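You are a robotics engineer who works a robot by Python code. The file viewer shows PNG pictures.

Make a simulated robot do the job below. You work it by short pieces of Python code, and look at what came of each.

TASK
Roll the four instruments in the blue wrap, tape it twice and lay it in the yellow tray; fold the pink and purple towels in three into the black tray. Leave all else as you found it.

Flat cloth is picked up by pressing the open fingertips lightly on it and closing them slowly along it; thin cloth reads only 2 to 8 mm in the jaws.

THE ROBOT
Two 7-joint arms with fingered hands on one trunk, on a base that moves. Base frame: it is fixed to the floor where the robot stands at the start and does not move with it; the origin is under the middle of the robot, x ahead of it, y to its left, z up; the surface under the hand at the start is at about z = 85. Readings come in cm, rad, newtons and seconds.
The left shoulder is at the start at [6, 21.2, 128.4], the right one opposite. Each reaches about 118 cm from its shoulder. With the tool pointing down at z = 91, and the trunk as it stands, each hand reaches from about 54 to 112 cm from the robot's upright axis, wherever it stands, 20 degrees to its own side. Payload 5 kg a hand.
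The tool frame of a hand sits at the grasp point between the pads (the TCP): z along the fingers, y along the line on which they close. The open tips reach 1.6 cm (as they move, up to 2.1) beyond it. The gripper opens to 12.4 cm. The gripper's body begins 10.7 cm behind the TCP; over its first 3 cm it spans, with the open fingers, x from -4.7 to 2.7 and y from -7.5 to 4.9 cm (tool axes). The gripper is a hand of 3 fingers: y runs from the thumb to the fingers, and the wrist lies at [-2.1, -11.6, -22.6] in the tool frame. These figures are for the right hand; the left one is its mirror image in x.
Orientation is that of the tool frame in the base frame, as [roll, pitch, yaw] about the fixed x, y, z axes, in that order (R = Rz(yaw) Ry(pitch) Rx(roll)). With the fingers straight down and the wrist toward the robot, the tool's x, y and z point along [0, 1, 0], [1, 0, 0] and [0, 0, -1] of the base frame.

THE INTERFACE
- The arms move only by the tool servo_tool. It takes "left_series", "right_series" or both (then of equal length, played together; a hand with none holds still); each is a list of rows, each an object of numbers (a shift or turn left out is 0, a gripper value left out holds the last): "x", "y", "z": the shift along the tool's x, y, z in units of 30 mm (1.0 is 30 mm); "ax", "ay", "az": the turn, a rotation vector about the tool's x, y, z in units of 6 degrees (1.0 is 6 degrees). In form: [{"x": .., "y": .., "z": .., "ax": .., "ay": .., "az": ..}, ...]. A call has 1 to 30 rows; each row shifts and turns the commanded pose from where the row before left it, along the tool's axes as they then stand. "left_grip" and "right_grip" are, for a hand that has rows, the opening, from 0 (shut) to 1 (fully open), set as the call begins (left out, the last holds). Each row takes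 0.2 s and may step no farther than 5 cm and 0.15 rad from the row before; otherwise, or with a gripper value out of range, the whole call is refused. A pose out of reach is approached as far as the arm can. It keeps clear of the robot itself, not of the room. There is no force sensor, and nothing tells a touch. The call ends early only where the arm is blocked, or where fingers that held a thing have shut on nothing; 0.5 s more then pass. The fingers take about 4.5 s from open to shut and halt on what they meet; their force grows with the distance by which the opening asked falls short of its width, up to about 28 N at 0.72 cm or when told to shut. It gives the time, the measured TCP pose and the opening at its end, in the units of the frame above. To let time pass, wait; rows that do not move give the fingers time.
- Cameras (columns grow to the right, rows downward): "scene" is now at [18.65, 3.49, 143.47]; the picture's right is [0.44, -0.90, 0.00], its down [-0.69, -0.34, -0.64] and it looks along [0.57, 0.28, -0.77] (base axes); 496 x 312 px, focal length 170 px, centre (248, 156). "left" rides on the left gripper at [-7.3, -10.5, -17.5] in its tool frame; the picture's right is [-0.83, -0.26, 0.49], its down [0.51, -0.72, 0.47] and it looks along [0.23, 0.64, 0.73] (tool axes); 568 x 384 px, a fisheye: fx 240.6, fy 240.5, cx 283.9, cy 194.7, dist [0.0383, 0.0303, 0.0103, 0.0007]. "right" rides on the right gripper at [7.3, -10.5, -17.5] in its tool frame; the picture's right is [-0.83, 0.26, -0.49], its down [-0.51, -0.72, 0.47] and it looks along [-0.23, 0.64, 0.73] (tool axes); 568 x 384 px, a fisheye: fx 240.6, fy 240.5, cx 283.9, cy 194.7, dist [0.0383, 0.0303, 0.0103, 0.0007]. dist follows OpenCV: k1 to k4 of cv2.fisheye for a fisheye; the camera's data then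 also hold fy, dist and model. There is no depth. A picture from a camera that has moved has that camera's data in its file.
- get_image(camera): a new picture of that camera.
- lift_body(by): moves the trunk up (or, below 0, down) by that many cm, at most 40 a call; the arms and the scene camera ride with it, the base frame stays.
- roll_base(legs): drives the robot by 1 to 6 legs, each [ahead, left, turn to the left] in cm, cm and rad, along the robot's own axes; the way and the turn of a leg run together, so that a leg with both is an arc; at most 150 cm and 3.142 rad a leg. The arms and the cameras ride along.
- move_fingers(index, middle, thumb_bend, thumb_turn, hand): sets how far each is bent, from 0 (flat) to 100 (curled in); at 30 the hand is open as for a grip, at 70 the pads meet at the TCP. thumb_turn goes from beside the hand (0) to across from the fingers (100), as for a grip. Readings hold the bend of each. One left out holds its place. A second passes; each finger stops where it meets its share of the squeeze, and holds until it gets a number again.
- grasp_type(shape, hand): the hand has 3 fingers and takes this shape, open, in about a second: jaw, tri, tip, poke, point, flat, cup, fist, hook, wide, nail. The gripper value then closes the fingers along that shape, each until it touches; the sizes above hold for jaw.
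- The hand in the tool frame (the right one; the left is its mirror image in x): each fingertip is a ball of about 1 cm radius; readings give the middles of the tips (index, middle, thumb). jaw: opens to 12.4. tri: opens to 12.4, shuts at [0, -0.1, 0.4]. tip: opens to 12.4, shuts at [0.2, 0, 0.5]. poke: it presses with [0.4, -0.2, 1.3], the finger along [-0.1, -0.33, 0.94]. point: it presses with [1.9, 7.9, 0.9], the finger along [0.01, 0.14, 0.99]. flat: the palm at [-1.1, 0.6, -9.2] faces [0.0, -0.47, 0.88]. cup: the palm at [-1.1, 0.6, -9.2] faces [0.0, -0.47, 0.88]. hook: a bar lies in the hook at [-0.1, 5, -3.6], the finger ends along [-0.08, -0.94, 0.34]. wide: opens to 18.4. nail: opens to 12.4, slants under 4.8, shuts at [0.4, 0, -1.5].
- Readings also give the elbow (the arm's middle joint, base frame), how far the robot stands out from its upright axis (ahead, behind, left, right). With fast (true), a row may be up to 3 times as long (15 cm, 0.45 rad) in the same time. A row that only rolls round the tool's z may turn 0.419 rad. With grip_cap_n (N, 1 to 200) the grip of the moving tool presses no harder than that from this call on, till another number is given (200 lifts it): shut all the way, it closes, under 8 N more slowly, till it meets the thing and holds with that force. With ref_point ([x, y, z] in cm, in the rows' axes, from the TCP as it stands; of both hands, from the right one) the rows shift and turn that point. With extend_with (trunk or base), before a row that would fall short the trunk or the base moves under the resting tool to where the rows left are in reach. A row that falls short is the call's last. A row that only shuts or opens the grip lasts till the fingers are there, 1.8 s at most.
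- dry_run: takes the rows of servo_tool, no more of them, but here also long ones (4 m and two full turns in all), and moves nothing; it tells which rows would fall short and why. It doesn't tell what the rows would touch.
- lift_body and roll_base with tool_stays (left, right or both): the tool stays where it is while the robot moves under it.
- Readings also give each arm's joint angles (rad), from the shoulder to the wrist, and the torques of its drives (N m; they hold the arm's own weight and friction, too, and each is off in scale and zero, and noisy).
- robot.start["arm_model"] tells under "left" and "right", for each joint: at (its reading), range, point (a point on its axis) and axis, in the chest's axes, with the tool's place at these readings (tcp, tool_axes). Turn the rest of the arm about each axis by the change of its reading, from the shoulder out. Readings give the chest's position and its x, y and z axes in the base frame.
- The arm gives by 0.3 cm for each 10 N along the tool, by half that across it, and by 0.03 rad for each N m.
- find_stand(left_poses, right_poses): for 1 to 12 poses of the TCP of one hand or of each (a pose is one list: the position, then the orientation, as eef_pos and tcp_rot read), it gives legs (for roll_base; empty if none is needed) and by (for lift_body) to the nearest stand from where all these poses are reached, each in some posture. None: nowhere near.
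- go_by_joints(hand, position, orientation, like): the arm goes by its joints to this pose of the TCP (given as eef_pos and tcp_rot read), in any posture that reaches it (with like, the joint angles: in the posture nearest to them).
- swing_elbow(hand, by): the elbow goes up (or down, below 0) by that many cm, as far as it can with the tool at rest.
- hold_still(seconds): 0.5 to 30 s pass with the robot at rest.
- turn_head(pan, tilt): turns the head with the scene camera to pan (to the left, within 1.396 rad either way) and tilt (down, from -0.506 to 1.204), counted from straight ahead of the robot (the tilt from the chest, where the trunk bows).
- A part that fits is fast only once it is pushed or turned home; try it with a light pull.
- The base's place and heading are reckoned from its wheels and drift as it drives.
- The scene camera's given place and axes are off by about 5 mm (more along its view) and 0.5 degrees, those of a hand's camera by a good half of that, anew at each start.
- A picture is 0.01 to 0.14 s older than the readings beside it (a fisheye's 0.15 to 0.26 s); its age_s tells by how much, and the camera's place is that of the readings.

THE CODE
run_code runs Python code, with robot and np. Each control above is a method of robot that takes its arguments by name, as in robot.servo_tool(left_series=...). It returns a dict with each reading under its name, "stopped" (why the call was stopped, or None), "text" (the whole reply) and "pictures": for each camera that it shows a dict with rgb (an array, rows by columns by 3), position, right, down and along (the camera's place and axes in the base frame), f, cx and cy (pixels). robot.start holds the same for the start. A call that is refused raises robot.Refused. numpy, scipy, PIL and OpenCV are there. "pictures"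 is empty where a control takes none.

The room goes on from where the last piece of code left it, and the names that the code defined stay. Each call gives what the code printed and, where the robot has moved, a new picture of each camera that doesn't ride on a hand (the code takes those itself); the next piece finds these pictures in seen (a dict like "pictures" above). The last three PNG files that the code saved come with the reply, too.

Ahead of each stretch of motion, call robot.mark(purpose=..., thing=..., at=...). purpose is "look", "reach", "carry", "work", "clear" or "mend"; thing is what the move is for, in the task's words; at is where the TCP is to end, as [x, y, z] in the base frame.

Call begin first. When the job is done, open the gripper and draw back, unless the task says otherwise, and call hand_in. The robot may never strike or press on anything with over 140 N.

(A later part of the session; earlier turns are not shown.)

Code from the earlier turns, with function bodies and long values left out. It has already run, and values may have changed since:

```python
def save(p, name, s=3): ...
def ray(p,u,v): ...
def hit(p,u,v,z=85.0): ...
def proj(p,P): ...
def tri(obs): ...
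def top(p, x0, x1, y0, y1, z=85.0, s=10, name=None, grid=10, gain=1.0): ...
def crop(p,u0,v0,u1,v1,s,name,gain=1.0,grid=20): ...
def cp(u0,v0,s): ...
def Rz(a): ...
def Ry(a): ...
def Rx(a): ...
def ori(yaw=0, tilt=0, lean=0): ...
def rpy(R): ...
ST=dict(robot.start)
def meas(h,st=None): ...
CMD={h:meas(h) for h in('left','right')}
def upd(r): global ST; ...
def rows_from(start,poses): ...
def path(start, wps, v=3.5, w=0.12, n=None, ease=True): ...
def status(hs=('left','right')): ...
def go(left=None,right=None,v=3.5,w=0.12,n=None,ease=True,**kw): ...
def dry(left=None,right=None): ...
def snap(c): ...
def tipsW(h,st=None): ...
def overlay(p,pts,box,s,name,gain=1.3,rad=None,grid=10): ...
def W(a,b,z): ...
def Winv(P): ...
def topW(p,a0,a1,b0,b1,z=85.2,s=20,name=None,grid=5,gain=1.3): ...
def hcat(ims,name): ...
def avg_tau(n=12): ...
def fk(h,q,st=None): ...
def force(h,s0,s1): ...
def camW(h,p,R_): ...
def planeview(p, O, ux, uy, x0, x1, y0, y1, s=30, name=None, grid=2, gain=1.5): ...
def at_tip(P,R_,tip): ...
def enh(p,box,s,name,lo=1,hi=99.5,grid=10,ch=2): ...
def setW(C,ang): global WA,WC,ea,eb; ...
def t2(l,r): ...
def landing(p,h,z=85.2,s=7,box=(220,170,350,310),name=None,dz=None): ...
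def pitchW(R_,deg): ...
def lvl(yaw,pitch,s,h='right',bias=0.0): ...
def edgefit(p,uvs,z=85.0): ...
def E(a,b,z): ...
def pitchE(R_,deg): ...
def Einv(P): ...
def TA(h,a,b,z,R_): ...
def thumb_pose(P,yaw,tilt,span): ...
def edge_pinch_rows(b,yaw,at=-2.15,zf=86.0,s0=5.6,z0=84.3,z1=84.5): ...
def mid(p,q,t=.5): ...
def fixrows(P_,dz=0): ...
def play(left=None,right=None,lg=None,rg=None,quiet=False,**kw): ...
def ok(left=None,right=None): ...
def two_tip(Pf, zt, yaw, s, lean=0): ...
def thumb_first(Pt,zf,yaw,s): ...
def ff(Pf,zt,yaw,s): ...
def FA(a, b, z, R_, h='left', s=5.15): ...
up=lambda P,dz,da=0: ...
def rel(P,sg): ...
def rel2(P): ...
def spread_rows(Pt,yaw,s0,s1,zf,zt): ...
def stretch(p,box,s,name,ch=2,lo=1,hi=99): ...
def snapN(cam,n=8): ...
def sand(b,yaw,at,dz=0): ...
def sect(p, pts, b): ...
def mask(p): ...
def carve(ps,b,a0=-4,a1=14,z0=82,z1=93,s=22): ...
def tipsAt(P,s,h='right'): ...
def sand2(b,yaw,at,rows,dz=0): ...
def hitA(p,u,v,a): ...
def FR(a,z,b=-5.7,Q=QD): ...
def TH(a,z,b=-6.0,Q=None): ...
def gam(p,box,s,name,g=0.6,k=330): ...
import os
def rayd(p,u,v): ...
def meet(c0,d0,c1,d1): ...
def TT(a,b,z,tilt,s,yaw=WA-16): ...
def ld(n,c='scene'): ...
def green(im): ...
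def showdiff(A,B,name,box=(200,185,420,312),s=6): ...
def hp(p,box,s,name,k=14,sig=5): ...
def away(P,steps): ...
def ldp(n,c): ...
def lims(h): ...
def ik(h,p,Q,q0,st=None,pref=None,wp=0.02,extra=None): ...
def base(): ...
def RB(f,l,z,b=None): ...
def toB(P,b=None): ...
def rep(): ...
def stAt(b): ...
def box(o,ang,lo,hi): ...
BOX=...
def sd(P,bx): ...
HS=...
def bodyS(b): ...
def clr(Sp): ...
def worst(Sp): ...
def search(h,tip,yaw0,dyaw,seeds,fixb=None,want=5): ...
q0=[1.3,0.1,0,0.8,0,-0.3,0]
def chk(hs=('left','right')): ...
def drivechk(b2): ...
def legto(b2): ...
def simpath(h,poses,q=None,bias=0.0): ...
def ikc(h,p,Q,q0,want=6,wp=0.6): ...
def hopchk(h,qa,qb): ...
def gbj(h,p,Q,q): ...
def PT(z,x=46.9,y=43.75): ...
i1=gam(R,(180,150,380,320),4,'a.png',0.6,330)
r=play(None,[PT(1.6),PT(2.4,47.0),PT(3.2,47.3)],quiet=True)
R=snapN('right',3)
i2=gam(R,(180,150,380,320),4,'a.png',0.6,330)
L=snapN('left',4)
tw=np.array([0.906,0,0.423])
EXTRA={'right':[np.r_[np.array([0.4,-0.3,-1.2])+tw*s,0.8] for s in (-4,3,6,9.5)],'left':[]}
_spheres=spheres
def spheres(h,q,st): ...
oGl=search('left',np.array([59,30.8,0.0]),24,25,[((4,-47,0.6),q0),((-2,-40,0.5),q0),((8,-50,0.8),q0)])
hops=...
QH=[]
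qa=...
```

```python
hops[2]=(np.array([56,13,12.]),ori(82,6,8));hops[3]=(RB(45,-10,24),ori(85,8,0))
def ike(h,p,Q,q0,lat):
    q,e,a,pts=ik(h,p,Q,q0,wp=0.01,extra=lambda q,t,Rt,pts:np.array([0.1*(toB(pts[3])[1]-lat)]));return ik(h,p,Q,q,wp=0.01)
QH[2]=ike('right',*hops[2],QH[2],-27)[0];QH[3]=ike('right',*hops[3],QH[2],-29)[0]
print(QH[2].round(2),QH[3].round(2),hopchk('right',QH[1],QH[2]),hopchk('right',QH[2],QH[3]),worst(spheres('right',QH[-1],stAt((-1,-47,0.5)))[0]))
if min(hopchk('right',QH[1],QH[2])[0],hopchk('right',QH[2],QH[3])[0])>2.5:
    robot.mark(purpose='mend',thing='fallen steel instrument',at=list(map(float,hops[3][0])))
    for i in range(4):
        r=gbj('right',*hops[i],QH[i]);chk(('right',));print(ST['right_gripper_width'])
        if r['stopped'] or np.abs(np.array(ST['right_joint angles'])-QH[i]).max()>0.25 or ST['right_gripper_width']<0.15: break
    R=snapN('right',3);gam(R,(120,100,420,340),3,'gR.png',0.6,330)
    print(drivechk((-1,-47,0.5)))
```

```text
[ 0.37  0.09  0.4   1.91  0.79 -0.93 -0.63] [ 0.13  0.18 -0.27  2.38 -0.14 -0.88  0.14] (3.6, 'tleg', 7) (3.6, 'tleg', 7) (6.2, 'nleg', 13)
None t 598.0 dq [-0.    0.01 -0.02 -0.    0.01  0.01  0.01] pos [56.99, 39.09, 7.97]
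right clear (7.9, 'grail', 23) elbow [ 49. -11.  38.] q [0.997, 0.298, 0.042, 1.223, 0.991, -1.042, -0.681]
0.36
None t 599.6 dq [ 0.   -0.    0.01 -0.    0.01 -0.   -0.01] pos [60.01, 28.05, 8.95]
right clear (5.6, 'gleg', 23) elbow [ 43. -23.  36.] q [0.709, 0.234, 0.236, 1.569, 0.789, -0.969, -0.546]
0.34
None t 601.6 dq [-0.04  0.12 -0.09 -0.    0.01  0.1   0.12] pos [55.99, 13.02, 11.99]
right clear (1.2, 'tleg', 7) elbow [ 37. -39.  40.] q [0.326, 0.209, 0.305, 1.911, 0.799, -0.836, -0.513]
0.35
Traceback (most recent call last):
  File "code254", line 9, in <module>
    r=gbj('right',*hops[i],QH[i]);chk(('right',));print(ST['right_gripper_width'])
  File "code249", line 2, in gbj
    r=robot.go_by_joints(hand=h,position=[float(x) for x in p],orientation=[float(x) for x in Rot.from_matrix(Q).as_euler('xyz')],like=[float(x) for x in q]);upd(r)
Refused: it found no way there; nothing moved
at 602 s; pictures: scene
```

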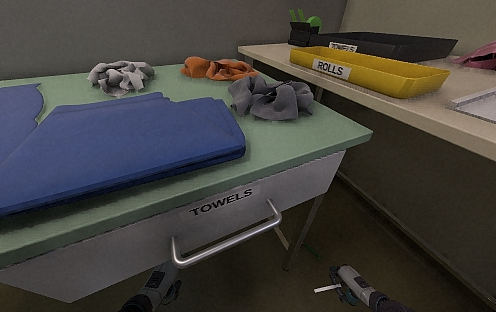

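```python
import inspect
print(BOX)
print(EXTRA)
rep()
```

```text
{'gtop': (array([42.7, 27.6,  0. ]), array([[ 0.98927233, -0.14608303,  0.        ],
       [ 0.14608303,  0.98927233,  0.        ],
       [ 0.        ,  0.        ,  1.        ]]), array([-128. ,   -4.5,   77. ]), array([ 4., 62., 87.])), 'gdrawer': (array([42.7, 27.6,  0. ]), array([[ 0.98927233, -0.14608303,  0.        ],
       [ 0.14608303,  0.98927233,  0.        ],
       [ 0.        ,  0.        ,  1.        ]]), array([-50. ,  -3.5,  63. ]), array([-1., 50., 78.])), 'ghandle': (array([42.7, 27.6,  0. ]), array([[ 0.98927233, -0.14608303,  0.        ],
       [ 0.14608303,  0.98927233,  0.        ],
       [ 0.        ,  0.        ,  1.        ]]), array([-38. ,  -8.5,  68. ]), array([-14.,   0.,  74.])), 'gleg': (array([42.7, 27.6,  0. ]), array([[ 0.98927233, -0.14608303,  0.        ],
       [ 0.14608303,  0.98927233,  0.        ],
       [ 0.        ,  0.        ,  1.        ]]), array([-1.7, -1.7,  0. ]), array([ 1.7,  1.7, 78. ])), 'grail': (array([42.7, 27.6,  0. ]), array([[ 0.98927233, -0.14608303,  0.        ],
       [ 0.14608303,  0.98927233,  0.        ],
       [ 0.        ,  0.        ,  1.        ]]), array([-1.4,  0. , 15.5]), array([ 1.4, 55. , 18.8])), 'top': (array([51.3, -6. ,  0. ]), array([[ 0.98901586, -0.14780941,  0.        ],
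       [ 0.14780941,  0.98901586,  0.        ],
       [ 0.        ,  0.        ,  1.        ]]), array([ -0.8, -22.5,  82.6]), array([ 58., 100.,  88.])), 'tleg': (array([ 57.9, -26. ,   0. ]), array([[ 0.98901586, -0.14780941,  0.        ],
       [ 0.14780941,  0.98901586,  0.        ],
       [ 0.        ,  0.        ,  1.        ]]), array([-2., -2.,  0.]), array([ 2.,  2., 83.])), 'trail': (array([ 57.9, -26. ,   0. ]), array([[ 0.98901586, -0.14780941,  0.        ],
       [ 0.14780941,  0.98901586,  0.        ],
       [ 0.        ,  0.        ,  1.        ]]), array([ 0. , -1.5, 16. ]), array([55. ,  1.5, 22. ])), 'ntop': (array([ 56. , -33.4,   0. ]), array([[ 0.98901586, -0.14780941,  0.        ],
       [ 0.14780941,  0.98901586,  0.        ],
       [ 0.        ,  0.        ,  1.        ]]), array([ -3., -90.,  78.]), array([60.,  3., 86.])), 'nleg': (array([ 56. , -33.4,   0. ]), array([[ 0.98901586, -0.14780941,  0.        ],
       [ 0.14780941,  0.98901586,  0.        ],
       [ 0.        ,  0.        ,  1.        ]]), array([-2., -2.,  0.]), array([ 2.,  2., 80.])), 'cab': (array([-50., -34.,   0.]), array([[ 0.98901586, -0.14780941,  0.        ],
       [ 0.14780941,  0.98901586,  0.        ],
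       [ 0.        ,  0.        ,  1.        ]]), array([ -70., -200.,    0.]), array([  0.,   0., 220.]))}
{'right': [array([-3.224, -0.3  , -2.892,  0.8  ]), array([ 3.118, -0.3  ,  0.069,  0.8  ]), array([ 5.836, -0.3  ,  1.338,  0.8  ]), array([ 9.007 , -0.3   ,  2.8185,  0.8   ])], 'left': []}
chest [15.6 -0.  84.3] bow 47.7 out [59.0, 30.0, 47.0, 50.0] travel [-2.4, 53.9] base (6.99, -27.39, 1.278)
   left tcp [ 0.9 29.  30. ] elbow [-33. -22.  45.] q [0.194, 0.396, -0.059, 2.429, 0.023, -0.862, 0.33]
   right tcp [56. 13. 12.] elbow [ 37. -39.  40.] q [0.326, 0.209, 0.305, 1.911, 0.799, -0.836, -0.513]
at 602 s; pictures: none, as the robot has not moved
```

```python
qr=np.array(ST['right_joint angles']);ql=np.array(ST['left_joint angles'])
B2=(-1,-47,0.5)
def drv(h,q,bs):
    w=[]
    for b1,b2 in zip(bs[:-1],bs[1:]):
        for t in np.linspace(0,1,9):
            b=tuple(np.array(b1)*(1-t)+np.array(b2)*t)
            w.append(worst(spheres(h,q,stAt(b))[0])+(round(t,2),))
    return min(w)
hd=np.degrees(base()[2])
for f,l,z,yw,tl in [(50,-15,27,0,6),(50,-12,30,15,6),(50,-8,30,25,6),(48,-8,28,30,0),(46,-10,20,30,0),(44,-12,15,30,-5),(50,-5,30,35,0),(48,-15,24,20,0),(45,-18,20,20,0),(42,-20,18,10,-5),(38,-28,18,10,-10)]:
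    p=RB(f,l,z);Q=ori(hd+yw,tl,0)
    q,e,a,pts=ike('right',p,Q,qr,-33)
    print((f,l,z,yw,tl),'e',round(e,2),round(a,2),q.round(2),'elb',toB(pts[3]).round(0),'hop',hopchk('right',qr,q),'drive',drv('right',q,[base(),B2]))
print(drv('left',ql,[base(),B2]))
```

```text
(50, -15, 27, 0, 6) e 0.0 0.0 [ 0.27  0.27 -0.25  2.41 -0.2  -1.1   0.41] elb [ -5. -33.  42.] hop (1.2, 'tleg', 7) drive (-0.7, 'nleg', 13, np.float64(1.0))
(50, -12, 30, 15, 6) e 0.32 0.0 [ 0.52  0.7  -0.56  2.45 -0.07 -1.15  0.67] elb [  8. -51.  46.] hop (-7.4, 'nleg', 4) drive (-6.8, 'nleg', 4, np.float64(0.0))
(50, -8, 30, 25, 6) e 0.0 0.0 [ 0.36  0.27 -0.3   2.44  0.11 -1.16 -0.01] elb [ -1. -33.  40.] hop (1.2, 'tleg', 7) drive (2.3, 'nleg', 15, np.float64(1.0))
(48, -8, 28, 30, 0) e 0.0 0.0 [ 0.38  0.27 -0.3   2.42  0.17 -1.26 -0.1 ] elb [ -0. -33.  40.] hop (1.2, 'tleg', 7) drive (3.3, 'nleg', 15, np.float64(1.0))
(46, -10, 20, 30, 0) e 0.0 0.0 [ 0.28  0.27 -0.25  2.28  0.2  -1.04 -0.19] elb [ -4. -33.  42.] hop (1.2, 'tleg', 7) drive (4.4, 'nleg', 15, np.float64(1.0))
(44, -12, 15, 30, -5) e 0.0 0.0 [ 0.26  0.27 -0.23  2.19  0.21 -1.03 -0.22] elb [ -5. -33.  42.] hop (1.2, 'tleg', 7) drive (4.9, 'nleg', 15, np.float64(1.0))
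(50, -5, 30, 35, 0) e 0.0 0.0 [ 0.49  0.28 -0.37  2.41  0.2  -1.35 -0.1 ] elb [  5. -33.  38.] hop (0.6, 'gleg', 13) drive (4.0, 'nleg', 15, np.float64(1.0))
(48, -15, 24, 20, 0) e 0.0 0.0 [ 0.27  0.26 -0.14  2.36  0.18 -1.12 -0.07] elb [ -4. -33.  42.] hop (1.2, 'tleg', 7) drive (0.3, 'nleg', 15, np.float64(0.88))
(45, -18, 20, 20, 0) e 0.0 0.0 [ 0.17  0.25 -0.07  2.3   0.25 -0.98 -0.16] elb [ -8. -33.  44.] hop (1.2, 'tleg', 7) drive (1.3, 'nleg', 15, np.float64(0.88))
(42, -20, 18, 10, -5) e 0.0 0.0 [ 0.13  0.25 -0.07  2.3   0.11 -1.01  0.06] elb [-10. -33.  45.] hop (1.2, 'tleg', 7) drive (1.7, 'nleg', 15, np.float64(0.75))
(38, -28, 18, 10, -10) e 0.0 0.0 [ 0.05  0.24  0.14  2.3   0.33 -1.07 -0.13] elb [-13. -33.  47.] hop (1.2, 'tleg', 7) drive (-1.5, 'nleg', 15, np.float64(0.62))
(8.7, 'gdrawer', 10, np.float64(0.0))
at 602 s; pictures: none, as the robot has not moved
```

```python
done=False
for f,l,z,yw,tl in [(48,-8,28,30,0),(49,-7,30,32,0),(50,-8,30,25,6),(51,-7,30,30,3),(52,-8,30,30,3)]:
    p=RB(f,l,z);Q=ori(hd+yw,tl,0)
    q,e,a,pts=ike('right',p,Q,qr,-33)
    h_=hopchk('right',qr,q);print((f,l,z,yw,tl),h_)
    if e>0.2 or h_[0]<1.0: continue
    try:
        robot.mark(purpose='mend',thing='tweezers picked from the floor, carried in',at=[float(x) for x in p])
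        gbj('right',p,Q,q);done=True;break
    except robot.Refused as ex: print('ref',str(ex)[:200])
rep();chk();print(ST['right_gripper_width'])
if done: print(drivechk(B2))
```

```text
(48, -8, 28, 30, 0) (1.2, 'tleg', 7)
None t 603.5 dq [ 0.    0.01 -0.    0.    0.    0.    0.01] pos [28.49, 16.25, 28.01]
chest [15.6 -0.  84.2] bow 47.7 out [58.0, 30.0, 47.0, 41.0] travel [-2.4, 53.9] base (6.99, -27.39, 1.278)
   left tcp [ 0.9 29.  30. ] elbow [-33. -22.  45.] q [0.194, 0.396, -0.059, 2.431, 0.023, -0.864, 0.33]
   right tcp [28.5 16.2 28. ] elbow [ 39. -37.  40.] q [0.38, 0.279, -0.305, 2.419, 0.169, -1.255, -0.086]
left clear (8.7, 'gdrawer', 10) elbow [-33. -22.  45.] q [0.194, 0.396, -0.059, 2.431, 0.023, -0.864, 0.33]
right clear (9.0, 'nleg', 4) elbow [ 39. -37.  40.] q [0.38, 0.279, -0.305, 2.419, 0.169, -1.255, -0.086]
0.38
[(3.3, 'nleg', 15, 'right', np.float64(1.0)), (5.8, 'nleg', 15, 'right', np.float64(0.9)), (6.5, 'nleg', 11, 'right', np.float64(0.8))]
at 604 s; pictures: scene
```

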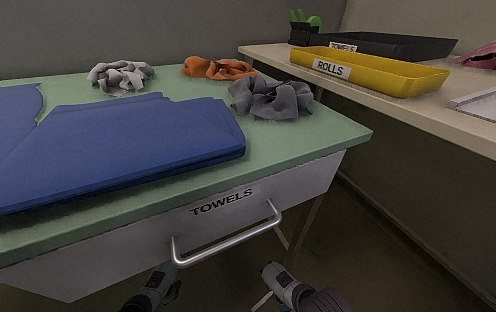

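```python
def Vm(th):
    if abs(th)<1e-6: return np.eye(2)
    return np.array([[np.sin(th),-(1-np.cos(th))],[1-np.cos(th),np.sin(th)]])/th
def legarc(b2,b1=None):
    b1=b1 or base();d=toB(np.array([b2[0],b2[1],0.]),b1)[:2];th=b2[2]-b1[2]
    v=np.linalg.solve(Vm(th),d);return [float(v[0]),float(v[1]),float(th)]
def arcpts(leg,b1=None,n=11):
    b1=b1 or base();o=[]
    for t in np.linspace(0,1,n):
        d=Vm(leg[2]*t)@(np.array(leg[:2])*t);P=RB(d[0],d[1],0,b1);o.append((P[0],P[1],b1[2]+leg[2]*t))
    return o
def arcchk(leg,b1=None):
    w=[]
    for i,b in enumerate(arcpts(leg,b1)):
        w+=[worst(spheres(h,np.array(ST[h+'_joint angles']),stAt(b))[0])+(h,i) for h in('left','right')]+[worst(bodyS(b))+('body',i)]
    return sorted(w)[:4]
B2=(-2,-46,0.53)
lg_=legarc(B2);print(lg_,arcpts(lg_)[-1],arcchk(lg_))
c=search('left',np.array([59.3,30.8,0.8]),40,25,[(B2,np.array([1.26,0.17,-0.07,0.78,-0.33,-0.65,0.36]))],fixb=B2)
B3=(-1,-47,0.5)
c=search('left',np.array([59.3,30.8,0.8]),40,25,[(B3,np.array([1.26,0.17,-0.07,0.78,-0.33,-0.65,0.36]))],fixb=B3)
print(arcchk(legarc(B3)))
```

```text
[-20.662265072364622, -4.550702152432201, -0.748] (np.float64(-2.0000000000000027), np.float64(-46.0), np.float64(0.53)) [(5.2, 'nleg', 15, 'right', 10), (6.6, 'nleg', 11, 'right', 9), (6.9, 'nleg', 11, 'right', 8), (7.7, 'gtop', 1, 'body', 0)]
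left cost 4.71 b [ -2.   -46.     0.53] q [ 1.27  0.16 -0.07  0.8  -0.12 -0.63  0.32] ytl [43.  0.  6.] arm (1.8, 'gleg', 10) body (14.4, 'cab', 6) elbow [18. -1. 42.]
left cost 5.22 b [ -1.  -47.    0.5] q [ 1.24  0.2  -0.03  0.83 -0.07 -0.63  0.28] ytl [44.  0.  5.] arm (1.6, 'gleg', 10) body (15.2, 'cab', 6) elbow [18. -2. 41.]
[(3.3, 'nleg', 15, 'right', 10), (5.0, 'nleg', 15, 'right', 9), (5.2, 'nleg', 11, 'right', 8), (6.4, 'nleg', 10, 'right', 7)]
at 604 s; pictures: none, as the robot has not moved
```

```python
q0=np.array([1.26,0.17,-0.07,0.78,-0.33,-0.65,0.36])
def ikS(h,p,Q,q0,st,want=6):
    return ik(h,p,Q,q0,st=st,wp=0.05,extra=lambda q,t,Rt,pts:np.maximum(0,want-clr(spheres(h,q,st)[0])).ravel()*0.05)
for b in [B2,B3,(0,-46,0.55),(2,-47,0.55)]:
  st=stAt(b)
  for yw,ln in [(25,10),(25,17),(32,12),(32,17),(40,10),(40,17)]:
    Q=ori(yw,0,ln);p=np.array([59.3,30.8,0.85])+Q@[0,0,1.55]
    q,e,a,pts=ikS('left',p,Q,q0,st)
    print(b,yw,ln,'e',round(e,2),round(a,3),q.round(2),worst(spheres('left',q,st)[0]))
  print(arcchk(legarc(b))[:2])
print(HS)
```

```text
(-2, -46, 0.53) 25 10 e 0.05 0.002 [ 1.51 -0.15  1.18  0.69 -0.23 -0.49 -1.17] (-0.6, 'gleg', 10)
(-2, -46, 0.53) 25 17 e 0.03 0.001 [ 1.41 -0.13  0.85  0.71 -0.3  -0.42 -0.85] (1.4, 'gleg', 10)
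(-2, -46, 0.53) 32 12 e 0.04 0.001 [ 1.46 -0.16  1.01  0.7  -0.39 -0.43 -0.78] (1.2, 'gleg', 10)
(-2, -46, 0.53) 32 17 e 0.02 0.001 [ 1.37 -0.09  0.65  0.7  -0.49 -0.43 -0.38] (2.9, 'gleg', 10)
(-2, -46, 0.53) 40 10 e 0.03 0.001 [ 1.43 -0.14  0.9   0.69 -0.54 -0.43 -0.4 ] (2.1, 'gleg', 10)
(-2, -46, 0.53) 40 17 e 0.01 0.0 [ 1.33 -0.    0.3   0.67 -0.6  -0.53  0.18] (4.5, 'gleg', 10)
[(5.2, 'nleg', 15, 'right', 10), (6.6, 'nleg', 11, 'right', 9)]
(-1, -47, 0.5) 25 10 e 0.05 0.002 [ 1.5  -0.12  1.2   0.72 -0.18 -0.52 -1.2 ] (-0.6, 'gleg', 10)
(-1, -47, 0.5) 25 17 e 0.03 0.001 [ 1.38 -0.1   0.84  0.75 -0.23 -0.45 -0.87] (1.4, 'gleg', 10)
(-1, -47, 0.5) 32 12 e 0.03 0.001 [ 1.43 -0.12  0.98  0.74 -0.32 -0.46 -0.79] (1.2, 'gleg', 10)
(-1, -47, 0.5) 32 17 e 0.02 0.001 [ 1.34 -0.06  0.63  0.74 -0.41 -0.46 -0.41] (2.9, 'gleg', 10)
(-1, -47, 0.5) 40 10 e 0.03 0.001 [ 1.41 -0.11  0.89  0.73 -0.46 -0.45 -0.45] (2.1, 'gleg', 10)
(-1, -47, 0.5) 40 17 e 0.01 0.0 [ 1.3   0.05  0.28  0.71 -0.51 -0.54  0.16] (4.5, 'gleg', 10)
[(3.3, 'nleg', 15, 'right', 10), (5.0, 'nleg', 15, 'right', 9)]
(0, -46, 0.55) 25 10 e 0.05 0.002 [ 1.49 -0.18  1.16  0.75 -0.19 -0.52 -1.21] (-0.6, 'gleg', 10)
(0, -46, 0.55) 25 17 e 0.03 0.001 [ 1.37 -0.15  0.81  0.78 -0.25 -0.46 -0.87] (1.4, 'gleg', 10)
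(0, -46, 0.55) 32 12 e 0.03 0.001 [ 1.42 -0.17  0.95  0.76 -0.33 -0.46 -0.79] (1.2, 'gleg', 10)
(0, -46, 0.55) 32 17 e 0.02 0.001 [ 1.33 -0.11  0.61  0.77 -0.43 -0.46 -0.41] (2.9, 'gleg', 10)
(0, -46, 0.55) 40 10 e 0.03 0.001 [ 1.4  -0.16  0.86  0.76 -0.47 -0.46 -0.45] (2.1, 'gleg', 10)
(0, -46, 0.55) 40 17 e 0.01 0.0 [ 1.29 -0.    0.26  0.74 -0.54 -0.55  0.15] (4.5, 'gleg', 10)
[(4.0, 'nleg', 15, 'right', 10), (5.0, 'nleg', 11, 'right', 9)]
(2, -47, 0.55) 25 10 e 0.05 0.002 [ 1.47 -0.18  1.16  0.79 -0.14 -0.56 -1.24] (-0.6, 'gleg', 10)
(2, -47, 0.55) 25 17 e 0.03 0.001 [ 1.34 -0.14  0.79  0.82 -0.18 -0.48 -0.91] (1.4, 'gleg', 10)
(2, -47, 0.55) 32 12 e 0.03 0.001 [ 1.39 -0.16  0.92  0.81 -0.26 -0.49 -0.83] (1.2, 'gleg', 10)
(2, -47, 0.55) 32 17 e 0.02 0.001 [ 1.29 -0.08  0.56  0.81 -0.35 -0.48 -0.44] (2.9, 'gleg', 10)
(2, -47, 0.55) 40 10 e 0.03 0.001 [ 1.37 -0.15  0.83  0.8  -0.39 -0.48 -0.5 ] (2.1, 'gleg', 10)
(2, -47, 0.55) 40 17 e 0.01 0.0 [ 1.25  0.03  0.22  0.79 -0.46 -0.57  0.13] (4.5, 'gleg', 10)
[(1.8, 'nleg', 15, 'right', 10), (3.2, 'nleg', 11, 'right', 9)]
[[  0.    0.   -2.5   2.5]
 [  0.3   3.   -6.5   3.2]
 [  0.   -4.5  -6.    2.8]
 [ -1.    0.5 -11.5   4.6]
 [ -1.   -5.  -12.    4. ]
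 [ -1.5  -6.  -16.    4.5]
 [  7.3 -10.5 -17.5   3.3]
 [  4.  -10.  -19.    3. ]]
at 604 s; pictures: none, as the robot has not moved
```

```python
robot.mark(purpose='mend',thing='green instrument on the floor (drive to reach it)',at=[float(x) for x in RB(52,22,30,B2)])
r=robot.roll_base(legs=[legarc(B2)]);upd(r);print(r['stopped'])
for h in('left','right'):CMD[h]=meas(h)
rep();chk();print(ST['right_gripper_width'])
pl=snapN('left',6);pr=snapN('right',6)
gam(pl,(0,0,568,384),2,'l.png');gam(pr,(0,0,568,384),2,'r.png')
```

```text
None
chest [15.5 -0.3 84.2] bow 47.7 out [58.0, 30.0, 47.0, 41.0] travel [-2.4, 54.0] base (-2.47, -45.37, 0.513)
   left tcp [32.2 -0.9 30. ] elbow [-27. -14.  45.] q [0.194, 0.396, -0.059, 2.431, 0.021, -0.864, 0.33]
   right tcp [ 43.3 -29.2  27.9] elbow [ 14. -75.  40.] q [0.382, 0.279, -0.307, 2.417, 0.166, -1.26, -0.087]
left clear (22.4, 'ghandle', 10) elbow [-27. -14.  45.] q [0.194, 0.396, -0.059, 2.431, 0.021, -0.864, 0.33]
right clear (5.1, 'nleg', 15) elbow [ 14. -75.  40.] q [0.382, 0.279, -0.307, 2.417, 0.166, -1.26, -0.087]
0.38
at 606 s; pictures: scene, l.png, r.png
```

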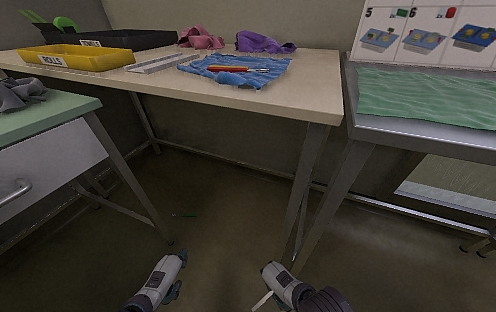

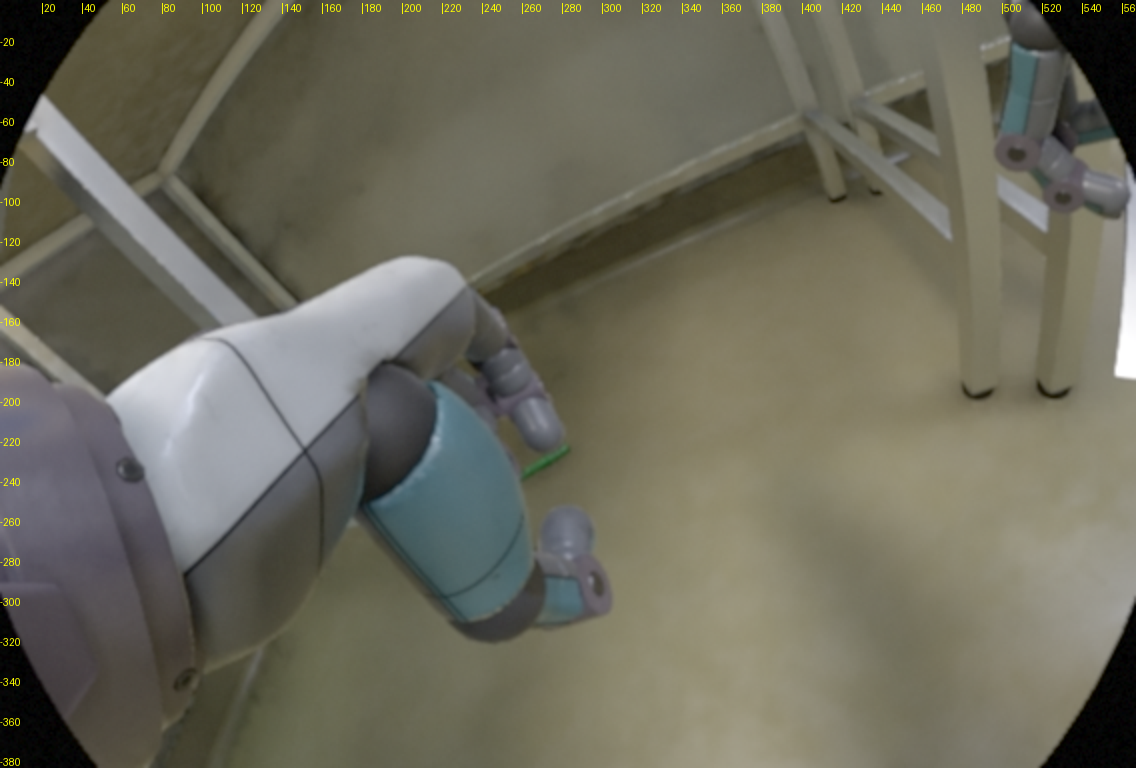

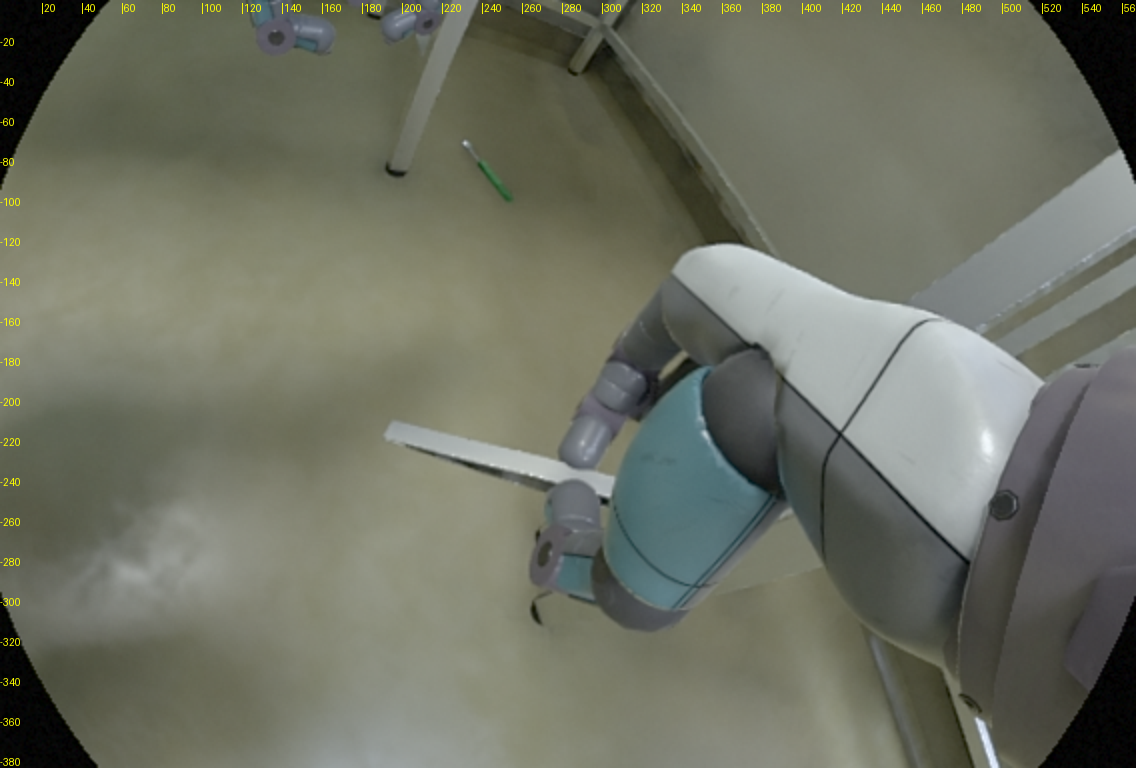

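```python
gam(pr,(180,55,280,115),10,'r.png');gam(pl,(245,205,305,255),12,'l.png')
for n,uv,z in [('end',(254.5,99.5),0.6),('neck',(238.5,79.5),0.6),('head',(231.5,70.5),0.3),('foot',(197.5,86),0)]: print(n,hit(pr,*uv,z=z).round(1))
print('l end',hit(pl,284,224,0.6).round(1),hit(pl,262,237.5,0.6).round(1),'tleg',hit(pl,488,195,0).round(1),'nleg',hit(pl,526,195,0).round(1))
ps=snapN('scene',6);gam(ps,(140,190,220,260),10,'s.png')
```

```text
end [60.8 27.2  0.6]
neck [55.9 36.4  0.6]
head [53.7 41.4  0.3]
foot [41.9 28.   0. ]
l end [60.3 26.4  0.6] [56.6 33.5  0.6] tleg [ 56.6 -25.9   0. ] nleg [ 54.4 -33.1   0. ]
at 606 s; pictures: r.png, l.png, s.png
```

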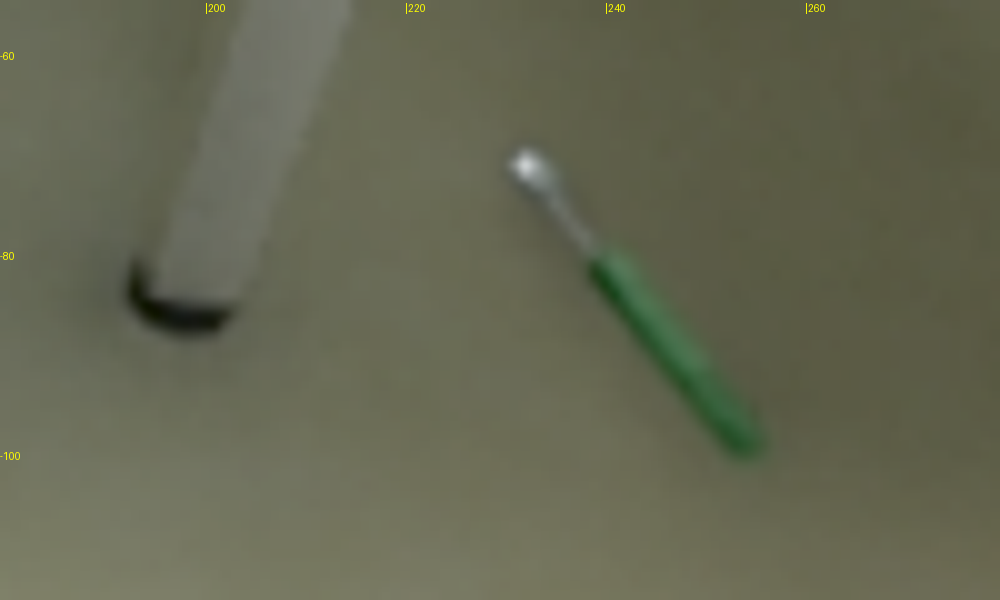

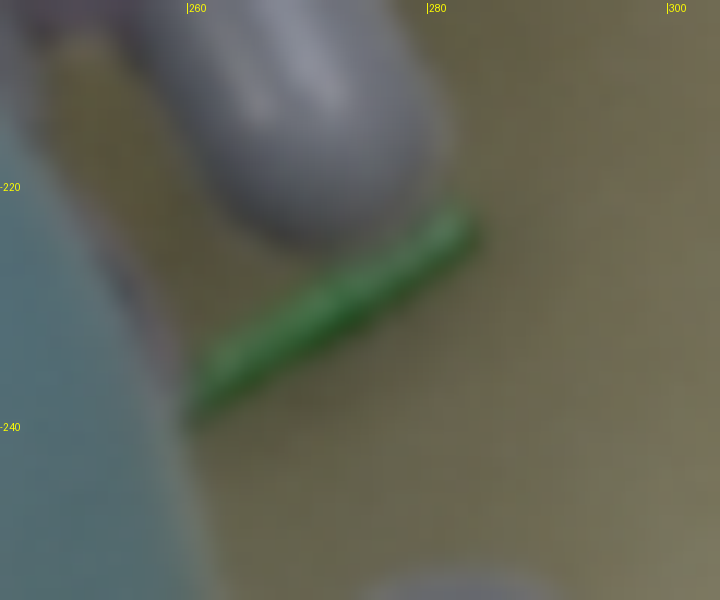

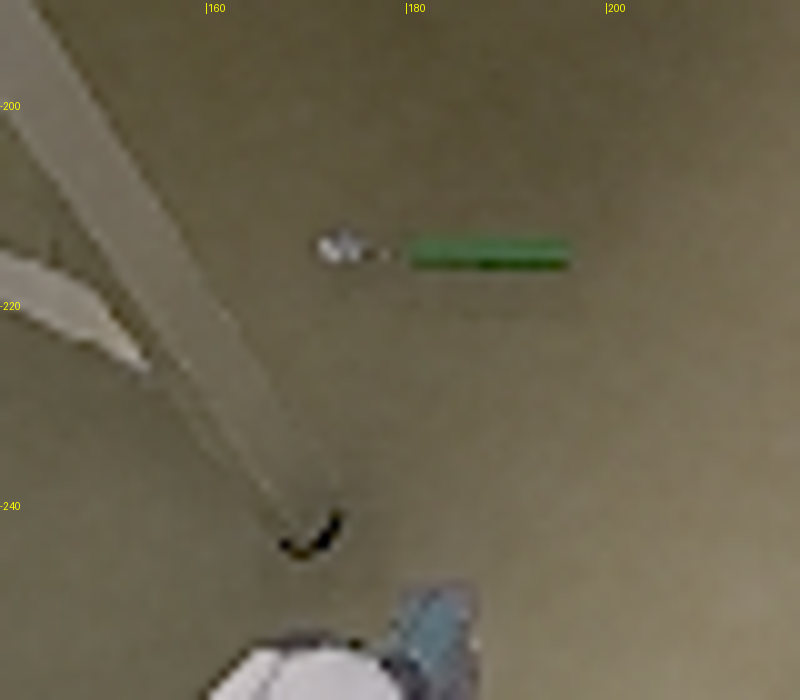

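```python
for k in BOX:
    BOX[k]=(BOX[k][0]+(np.array([-0.7,0.6,0]) if k.startswith('g') else np.array([-1.3,0.2,0])),)+tuple(BOX[k][1:])
ql=np.array(ST['left_joint angles'])
G=np.array([58.5,30.3,0.85])
for yw,ln in [(36,17),(40,17),(36,20)]:
    Q=ori(yw,0,ln);pg=G+Q@[0,0,1.55]
    qg,e,a,pts=ikS('left',pg,Q,np.array([1.3,0,0.3,0.7,-0.55,-0.55,0.18]),ST)
    print(yw,ln,'grip',round(e,2),qg.round(2),worst(spheres('left',qg,ST)[0]))
    for d in [(0.5,-2,7),(1,-4,8),(0,-8,10)]:
        p=pg+d;q,e,a,pts=ikS('left',p,Q,qg,ST)
        print('   ',d,round(e,2),q.round(2),worst(spheres('left',q,ST)[0]),'hop',hopchk('left',ql,q))
```

```text
36 17 grip 0.01 [ 1.27  0.02  0.27  0.77 -0.45 -0.54  0.04] (4.3, 'gleg', 10)
    (0.5, -2, 7) 0.0 [ 1.18 -0.03  0.25  1.08 -0.38 -0.75 -0.06] (6.0, 'gleg', 11) hop (-1.9, 'gleg', 15)
    (1, -4, 8) 0.0 [ 1.16 -0.06  0.24  1.14 -0.4  -0.78 -0.05] (7.5, 'gleg', 11) hop (-0.7, 'gleg', 15)
    (0, -8, 10) 0.0 [ 1.08 -0.11  0.23  1.29 -0.42 -0.85 -0.07] (9.5, 'gleg', 11) hop (1.7, 'gleg', 15)
40 17 grip 0.0 [ 1.28  0.    0.29  0.76 -0.55 -0.56  0.16] (5.1, 'gleg', 10)
    (0.5, -2, 7) 0.0 [ 1.19 -0.05  0.27  1.07 -0.46 -0.76  0.03] (6.6, 'gleg', 11) hop (-2.6, 'gleg', 15)
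    (1, -4, 8) 0.0 [ 1.17 -0.08  0.26  1.13 -0.48 -0.8   0.03] (8.1, 'gleg', 11) hop (-1.2, 'gleg', 15)
    (0, -8, 10) 0.0 [ 1.09 -0.13  0.24  1.28 -0.5  -0.87  0.02] (10.1, 'gleg', 11) hop (1.2, 'gleg', 15)
36 20 grip 0.0 [ 1.27  0.01  0.26  0.76 -0.55 -0.55  0.11] (5.3, 'gleg', 10)
    (0.5, -2, 7) 0.0 [ 1.18 -0.04  0.23  1.07 -0.46 -0.75 -0.02] (6.8, 'gleg', 11) hop (-1.7, 'gleg', 12)
    (1, -4, 8) 0.0 [ 1.16 -0.07  0.23  1.13 -0.48 -0.78 -0.02] (8.3, 'gleg', 11) hop (-0.4, 'gleg', 15)
    (0, -8, 10) 0.0 [ 1.08 -0.12  0.21  1.29 -0.49 -0.85 -0.03] (10.4, 'gleg', 11) hop (2.1, 'gleg', 15)
at 606 s; pictures: none, as the robot has not moved
```

```python
Q=ori(37,0,19);pg=G+Q@[0,0,1.55]
qg,e,a,pts=ikS('left',pg,Q,np.array([1.3,0,0.3,0.7,-0.55,-0.55,0.18]),ST)
for d in [(1.5,-11,9),(2,-13,9),(2,-15,10)]:
    p=pg+d;q,e,a,pts=ikS('left',p,Q,qg,ST)
    hc=hopchk('left',ql,q);print('   ',d,round(e,2),q.round(2),worst(spheres('left',q,ST)[0]),'hop',hc)
    if hc[0]>=5: break
robot.mark(purpose='mend',thing='green instrument on the floor',at=[float(x) for x in p])
gbj('left',p,Q,q);chk()
pl=snapN('left',6);gam(pl,(0,0,568,384),2,'l.png')
```

```text
(1.5, -11, 9) 0.0 [ 1.08 -0.16  0.21  1.26 -0.55 -0.84  0.02] (13.5, 'gleg', 11) hop (3.3, 'gleg', 15)
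    (2, -13, 9) 0.0 [ 1.07 -0.19  0.2   1.28 -0.59 -0.84  0.04] (15.4, 'gleg', 11) hop (4.3, 'gleg', 13)
    (2, -15, 10) 0.0 [ 1.05 -0.22  0.19  1.33 -0.61 -0.87  0.04] (16.2, 'tleg', 7) hop (5.6, 'gleg', 13)
None t 609.4 dq [-0.01  0.19 -0.26 -0.    0.11 -0.11  0.23] pos [60.24, 15.68, 9.34]
left clear (17.2, 'gleg', 11) elbow [ 14. -14.  37.] q [1.035, -0.031, -0.072, 1.326, -0.501, -0.974, 0.264]
right clear (3.7, 'nleg', 15) elbow [ 14. -75.  40.] q [0.384, 0.279, -0.307, 2.417, 0.164, -1.262, -0.087]
at 609 s; pictures: scene, l.png
```

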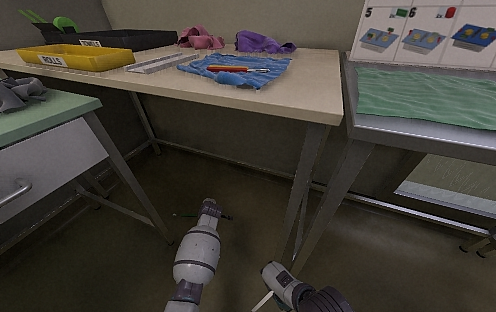

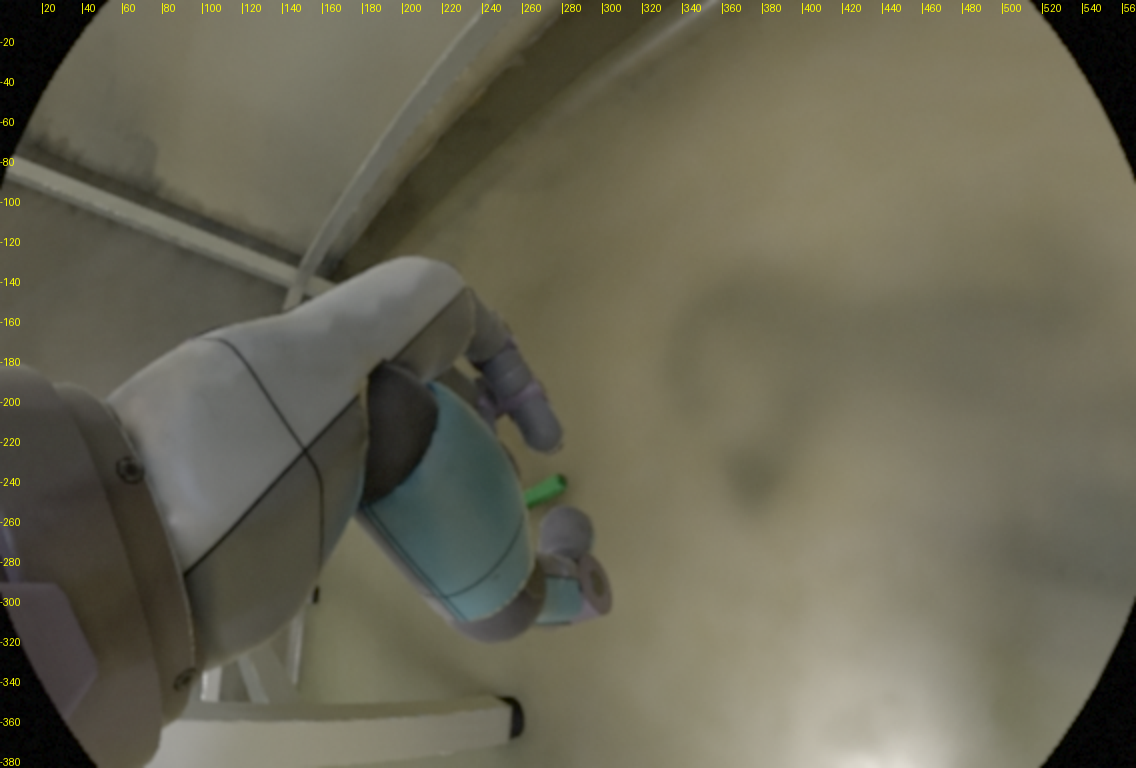

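```python
gam(pl,(250,225,300,265),14,'l.png')
print(hit(pl,280.5,240,0.6).round(2),hit(pl,263,247.5,0.6).round(2),'foot',hit(pl,257,358,0).round(1),hit(pl,255,348,0).round(1),hit(pl,256,369,0).round(1))
print('leg edge',[hit(pl,u,v,z).round(1) for u,v,z in[(200,352,10)]])
pr=snapN('right',6);gam(pr,(180,30,320,130),7,'r.png')
print(tipsW('left'))
```

```text
[61.21 26.2   0.6 ] [59.69 30.1   0.6 ] foot [42.4 27.5  0. ] [43.7 28.4  0. ] [40.6 27.3  0. ]
leg edge [array([44.8, 26.6, 10. ])]
[[62.81237563 16.50767171 10.59870694]
 [60.26224642 14.92629978 15.21149394]
 [58.67669696 13.47034181 10.88609   ]]
at 609 s; pictures: l.png, r.png
```

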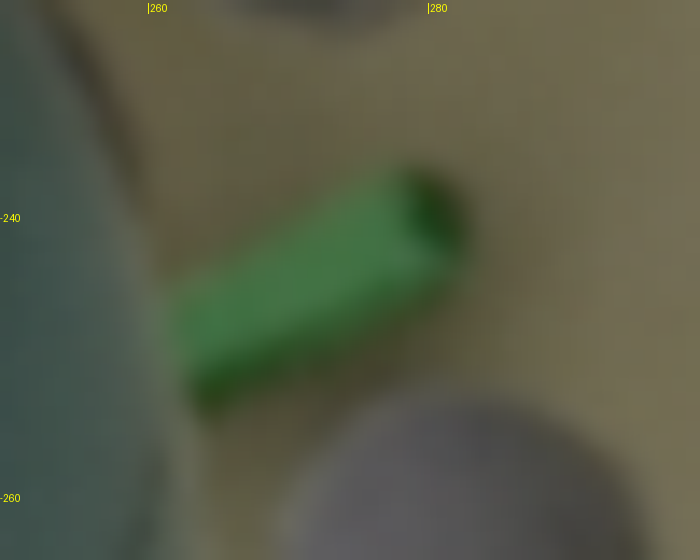

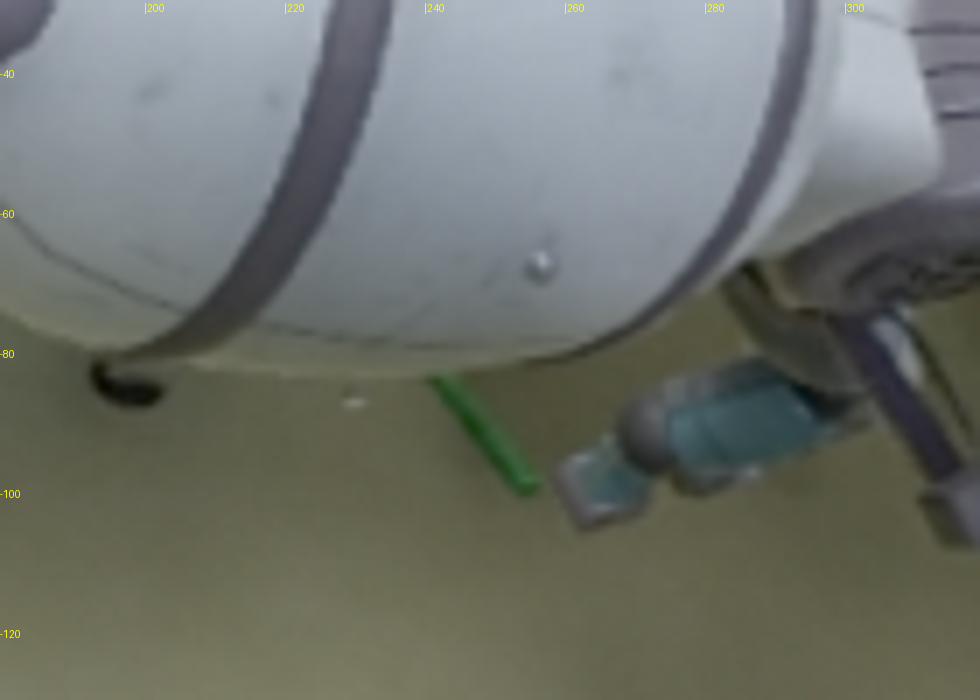

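```python
G=np.array([59.35,30.6,0.85]);Q=ori(35,0,18)
tm=np.array([-0.35,-0.03,-1.55])
pg=G-Q@tm
qg,e,a,pts=ikS('left',pg,Q,np.array(ST['left_joint angles']),ST);print(e,qg.round(2),worst(spheres('left',qg,ST)[0]))
s=path(CMD['left'],[(pg+[0.5,-4,5.5],Q),(pg+[0,-0.5,2.6],Q)],v=3.2)
if ok(left=s) and worst(spheres('left',qg,ST)[0])[0]>3.5:
    robot.mark(purpose='mend',thing='green instrument on the floor',at=[float(x) for x in pg])
    play(left=s,lg=0.27);chk()
    pl=snapN('left',6);gam(pl,(200,160,380,320),5,'l.png');print(tipsW('left'),ST['left_gripper_width'])
```

```text
0.005836443066513284 [ 1.29  0.03  0.25  0.73 -0.46 -0.53  0.05] (4.6, 'gleg', 10)
left t 612.0 pos [58.92 30.85  2.04] err [ 0.01  0.07 -0.04] rot err [ 0.1 -0.2 -0.1] w 3.35 tips [[-0.43, 2.73, -1.55], [1.34, -0.43, -5.75], [-0.28, -2.66, -1.77]] 
   q [1.253, 0.241, -0.281, 0.864, -0.209, -0.684, 0.382] tau [31.96, 7.74, 4.25, 11.71, -0.39, 0.54, 0.17] elbow [16.2, 1.01, 41.59] bend [70.0, 93.0, 50.0, 100.0]
left clear (4.8, 'gleg', 10) elbow [16.  1. 42.] q [1.253, 0.241, -0.281, 0.864, -0.209, -0.684, 0.382]
right clear (3.7, 'nleg', 15) elbow [ 14. -75.  40.] q [0.384, 0.279, -0.307, 2.417, 0.166, -1.26, -0.087]
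[[61.66316895 31.68119079  3.39072055]
 [58.8377681  30.18116873  7.92123309]
 [57.1990338  28.65823606  3.62787473]] 3.35
at 612 s; pictures: scene, l.png
```

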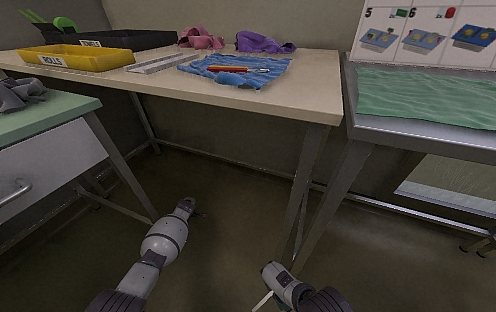

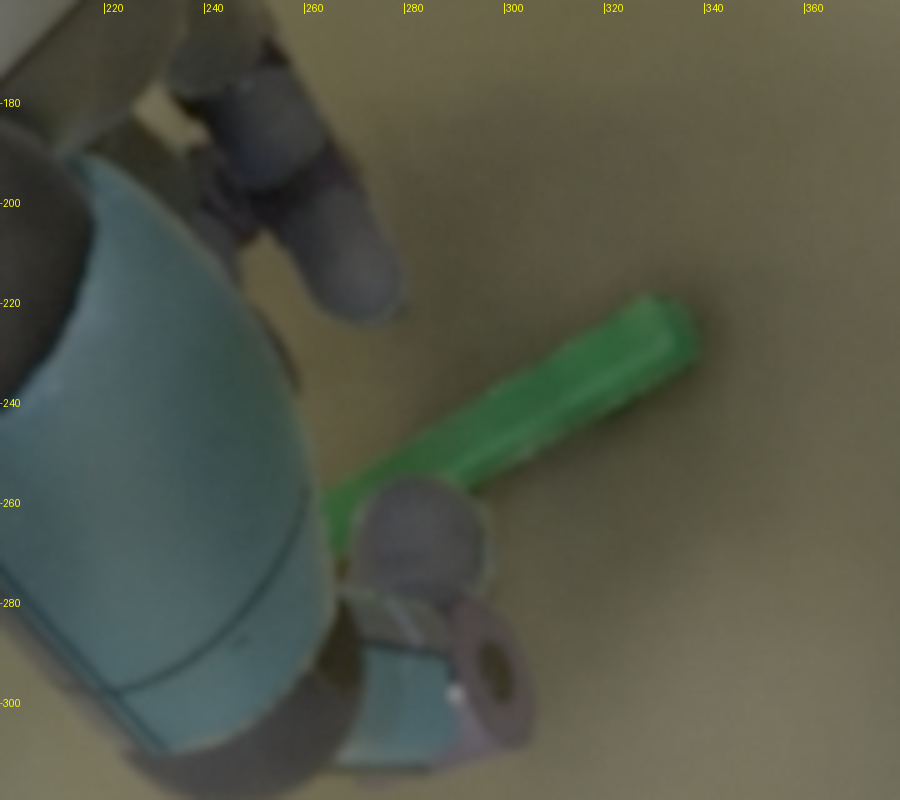

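```python
A_=hit(pl,334,224,0.6);B_=hit(pl,280,254,0.6);print(A_.round(2),B_.round(2))
d=(B_-A_)/np.linalg.norm(B_-A_);print(np.degrees(np.arctan2(d[1],d[0])))
n=np.array([d[1],-d[0],0]);print('G off',(G-A_)@n,'along',(G-A_)@d)
print([proj(pl,t) for t in tipsW('left')])
```

```text
[60.96 26.39  0.6 ] [58.06 32.4   0.6 ]
115.74446871905862
G off 0.38086967653978687 along 4.495798091748514
[array([268.77927459, 210.74722403]), array([227.52254767, 231.29797777]), array([281.39619988, 263.53277896])]
at 612 s; pictures: none, as the robot has not moved
```

```python
G=A_+d*4.8;G[2]=0.9;tm=np.array([-0.35,0.03,-1.65]);pg=G-Q@tm
s0=dict(ST)
s=path(CMD['left'],[(pg+[0,0,1.0],Q),(pg,Q)],v=1.0)
if ok(left=s):
    play(left=s,quiet=True);print(tipsW('left').round(2),force('left',s0,ST))
    pl=snapN('left',4);gam(pl,(200,160,380,320),5,'l.png')
```

```text
[[60.98 32.35  0.92]
 [58.3  30.79  5.5 ]
 [56.67 29.27  1.2 ]] [-0.3  1.   1.3]
at 613 s; pictures: scene, l.png
```

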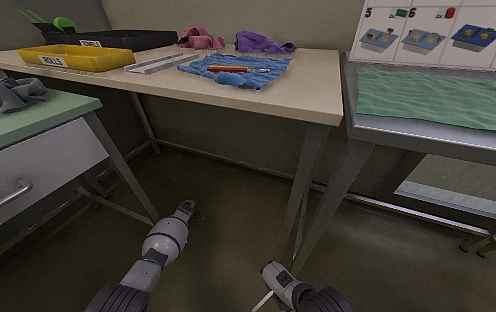

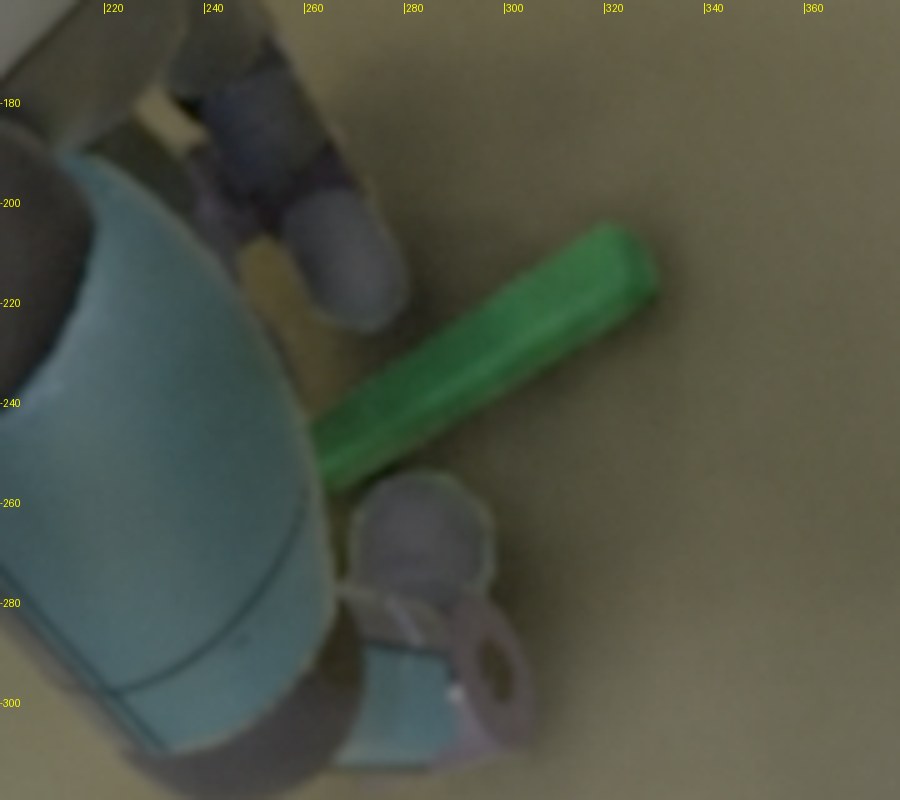

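```python
p1=pg+[0,0,-0.15]
play(left=[(p1,Q)]*8,lg=0,grip_cap_n=7,quiet=True);print(ST['left_gripper_width'],ST['left_fingertips'],force('left',s0,ST))
s=[(p1+[0,-0.15*i,0.8*i],Q) for i in range(1,6)]
play(left=s,quiet=True);print(ST['left_gripper_width'],ST['stopped'],ST['right_gripper_width'])
pl=snapN('left',4);gam(pl,(200,160,380,320),5,'l.png')
pr=snapN('right',6);gam(pr,(180,30,320,130),7,'r.png')
```

```text
1.07 [[-0.64, 1.38, -1.58], [1.32, -0.51, -5.97], [-0.26, -1.44, -1.82]] [0.2 2.  4.1]
0.83 None 0.44
at 617 s; pictures: scene, l.png, r.png
```

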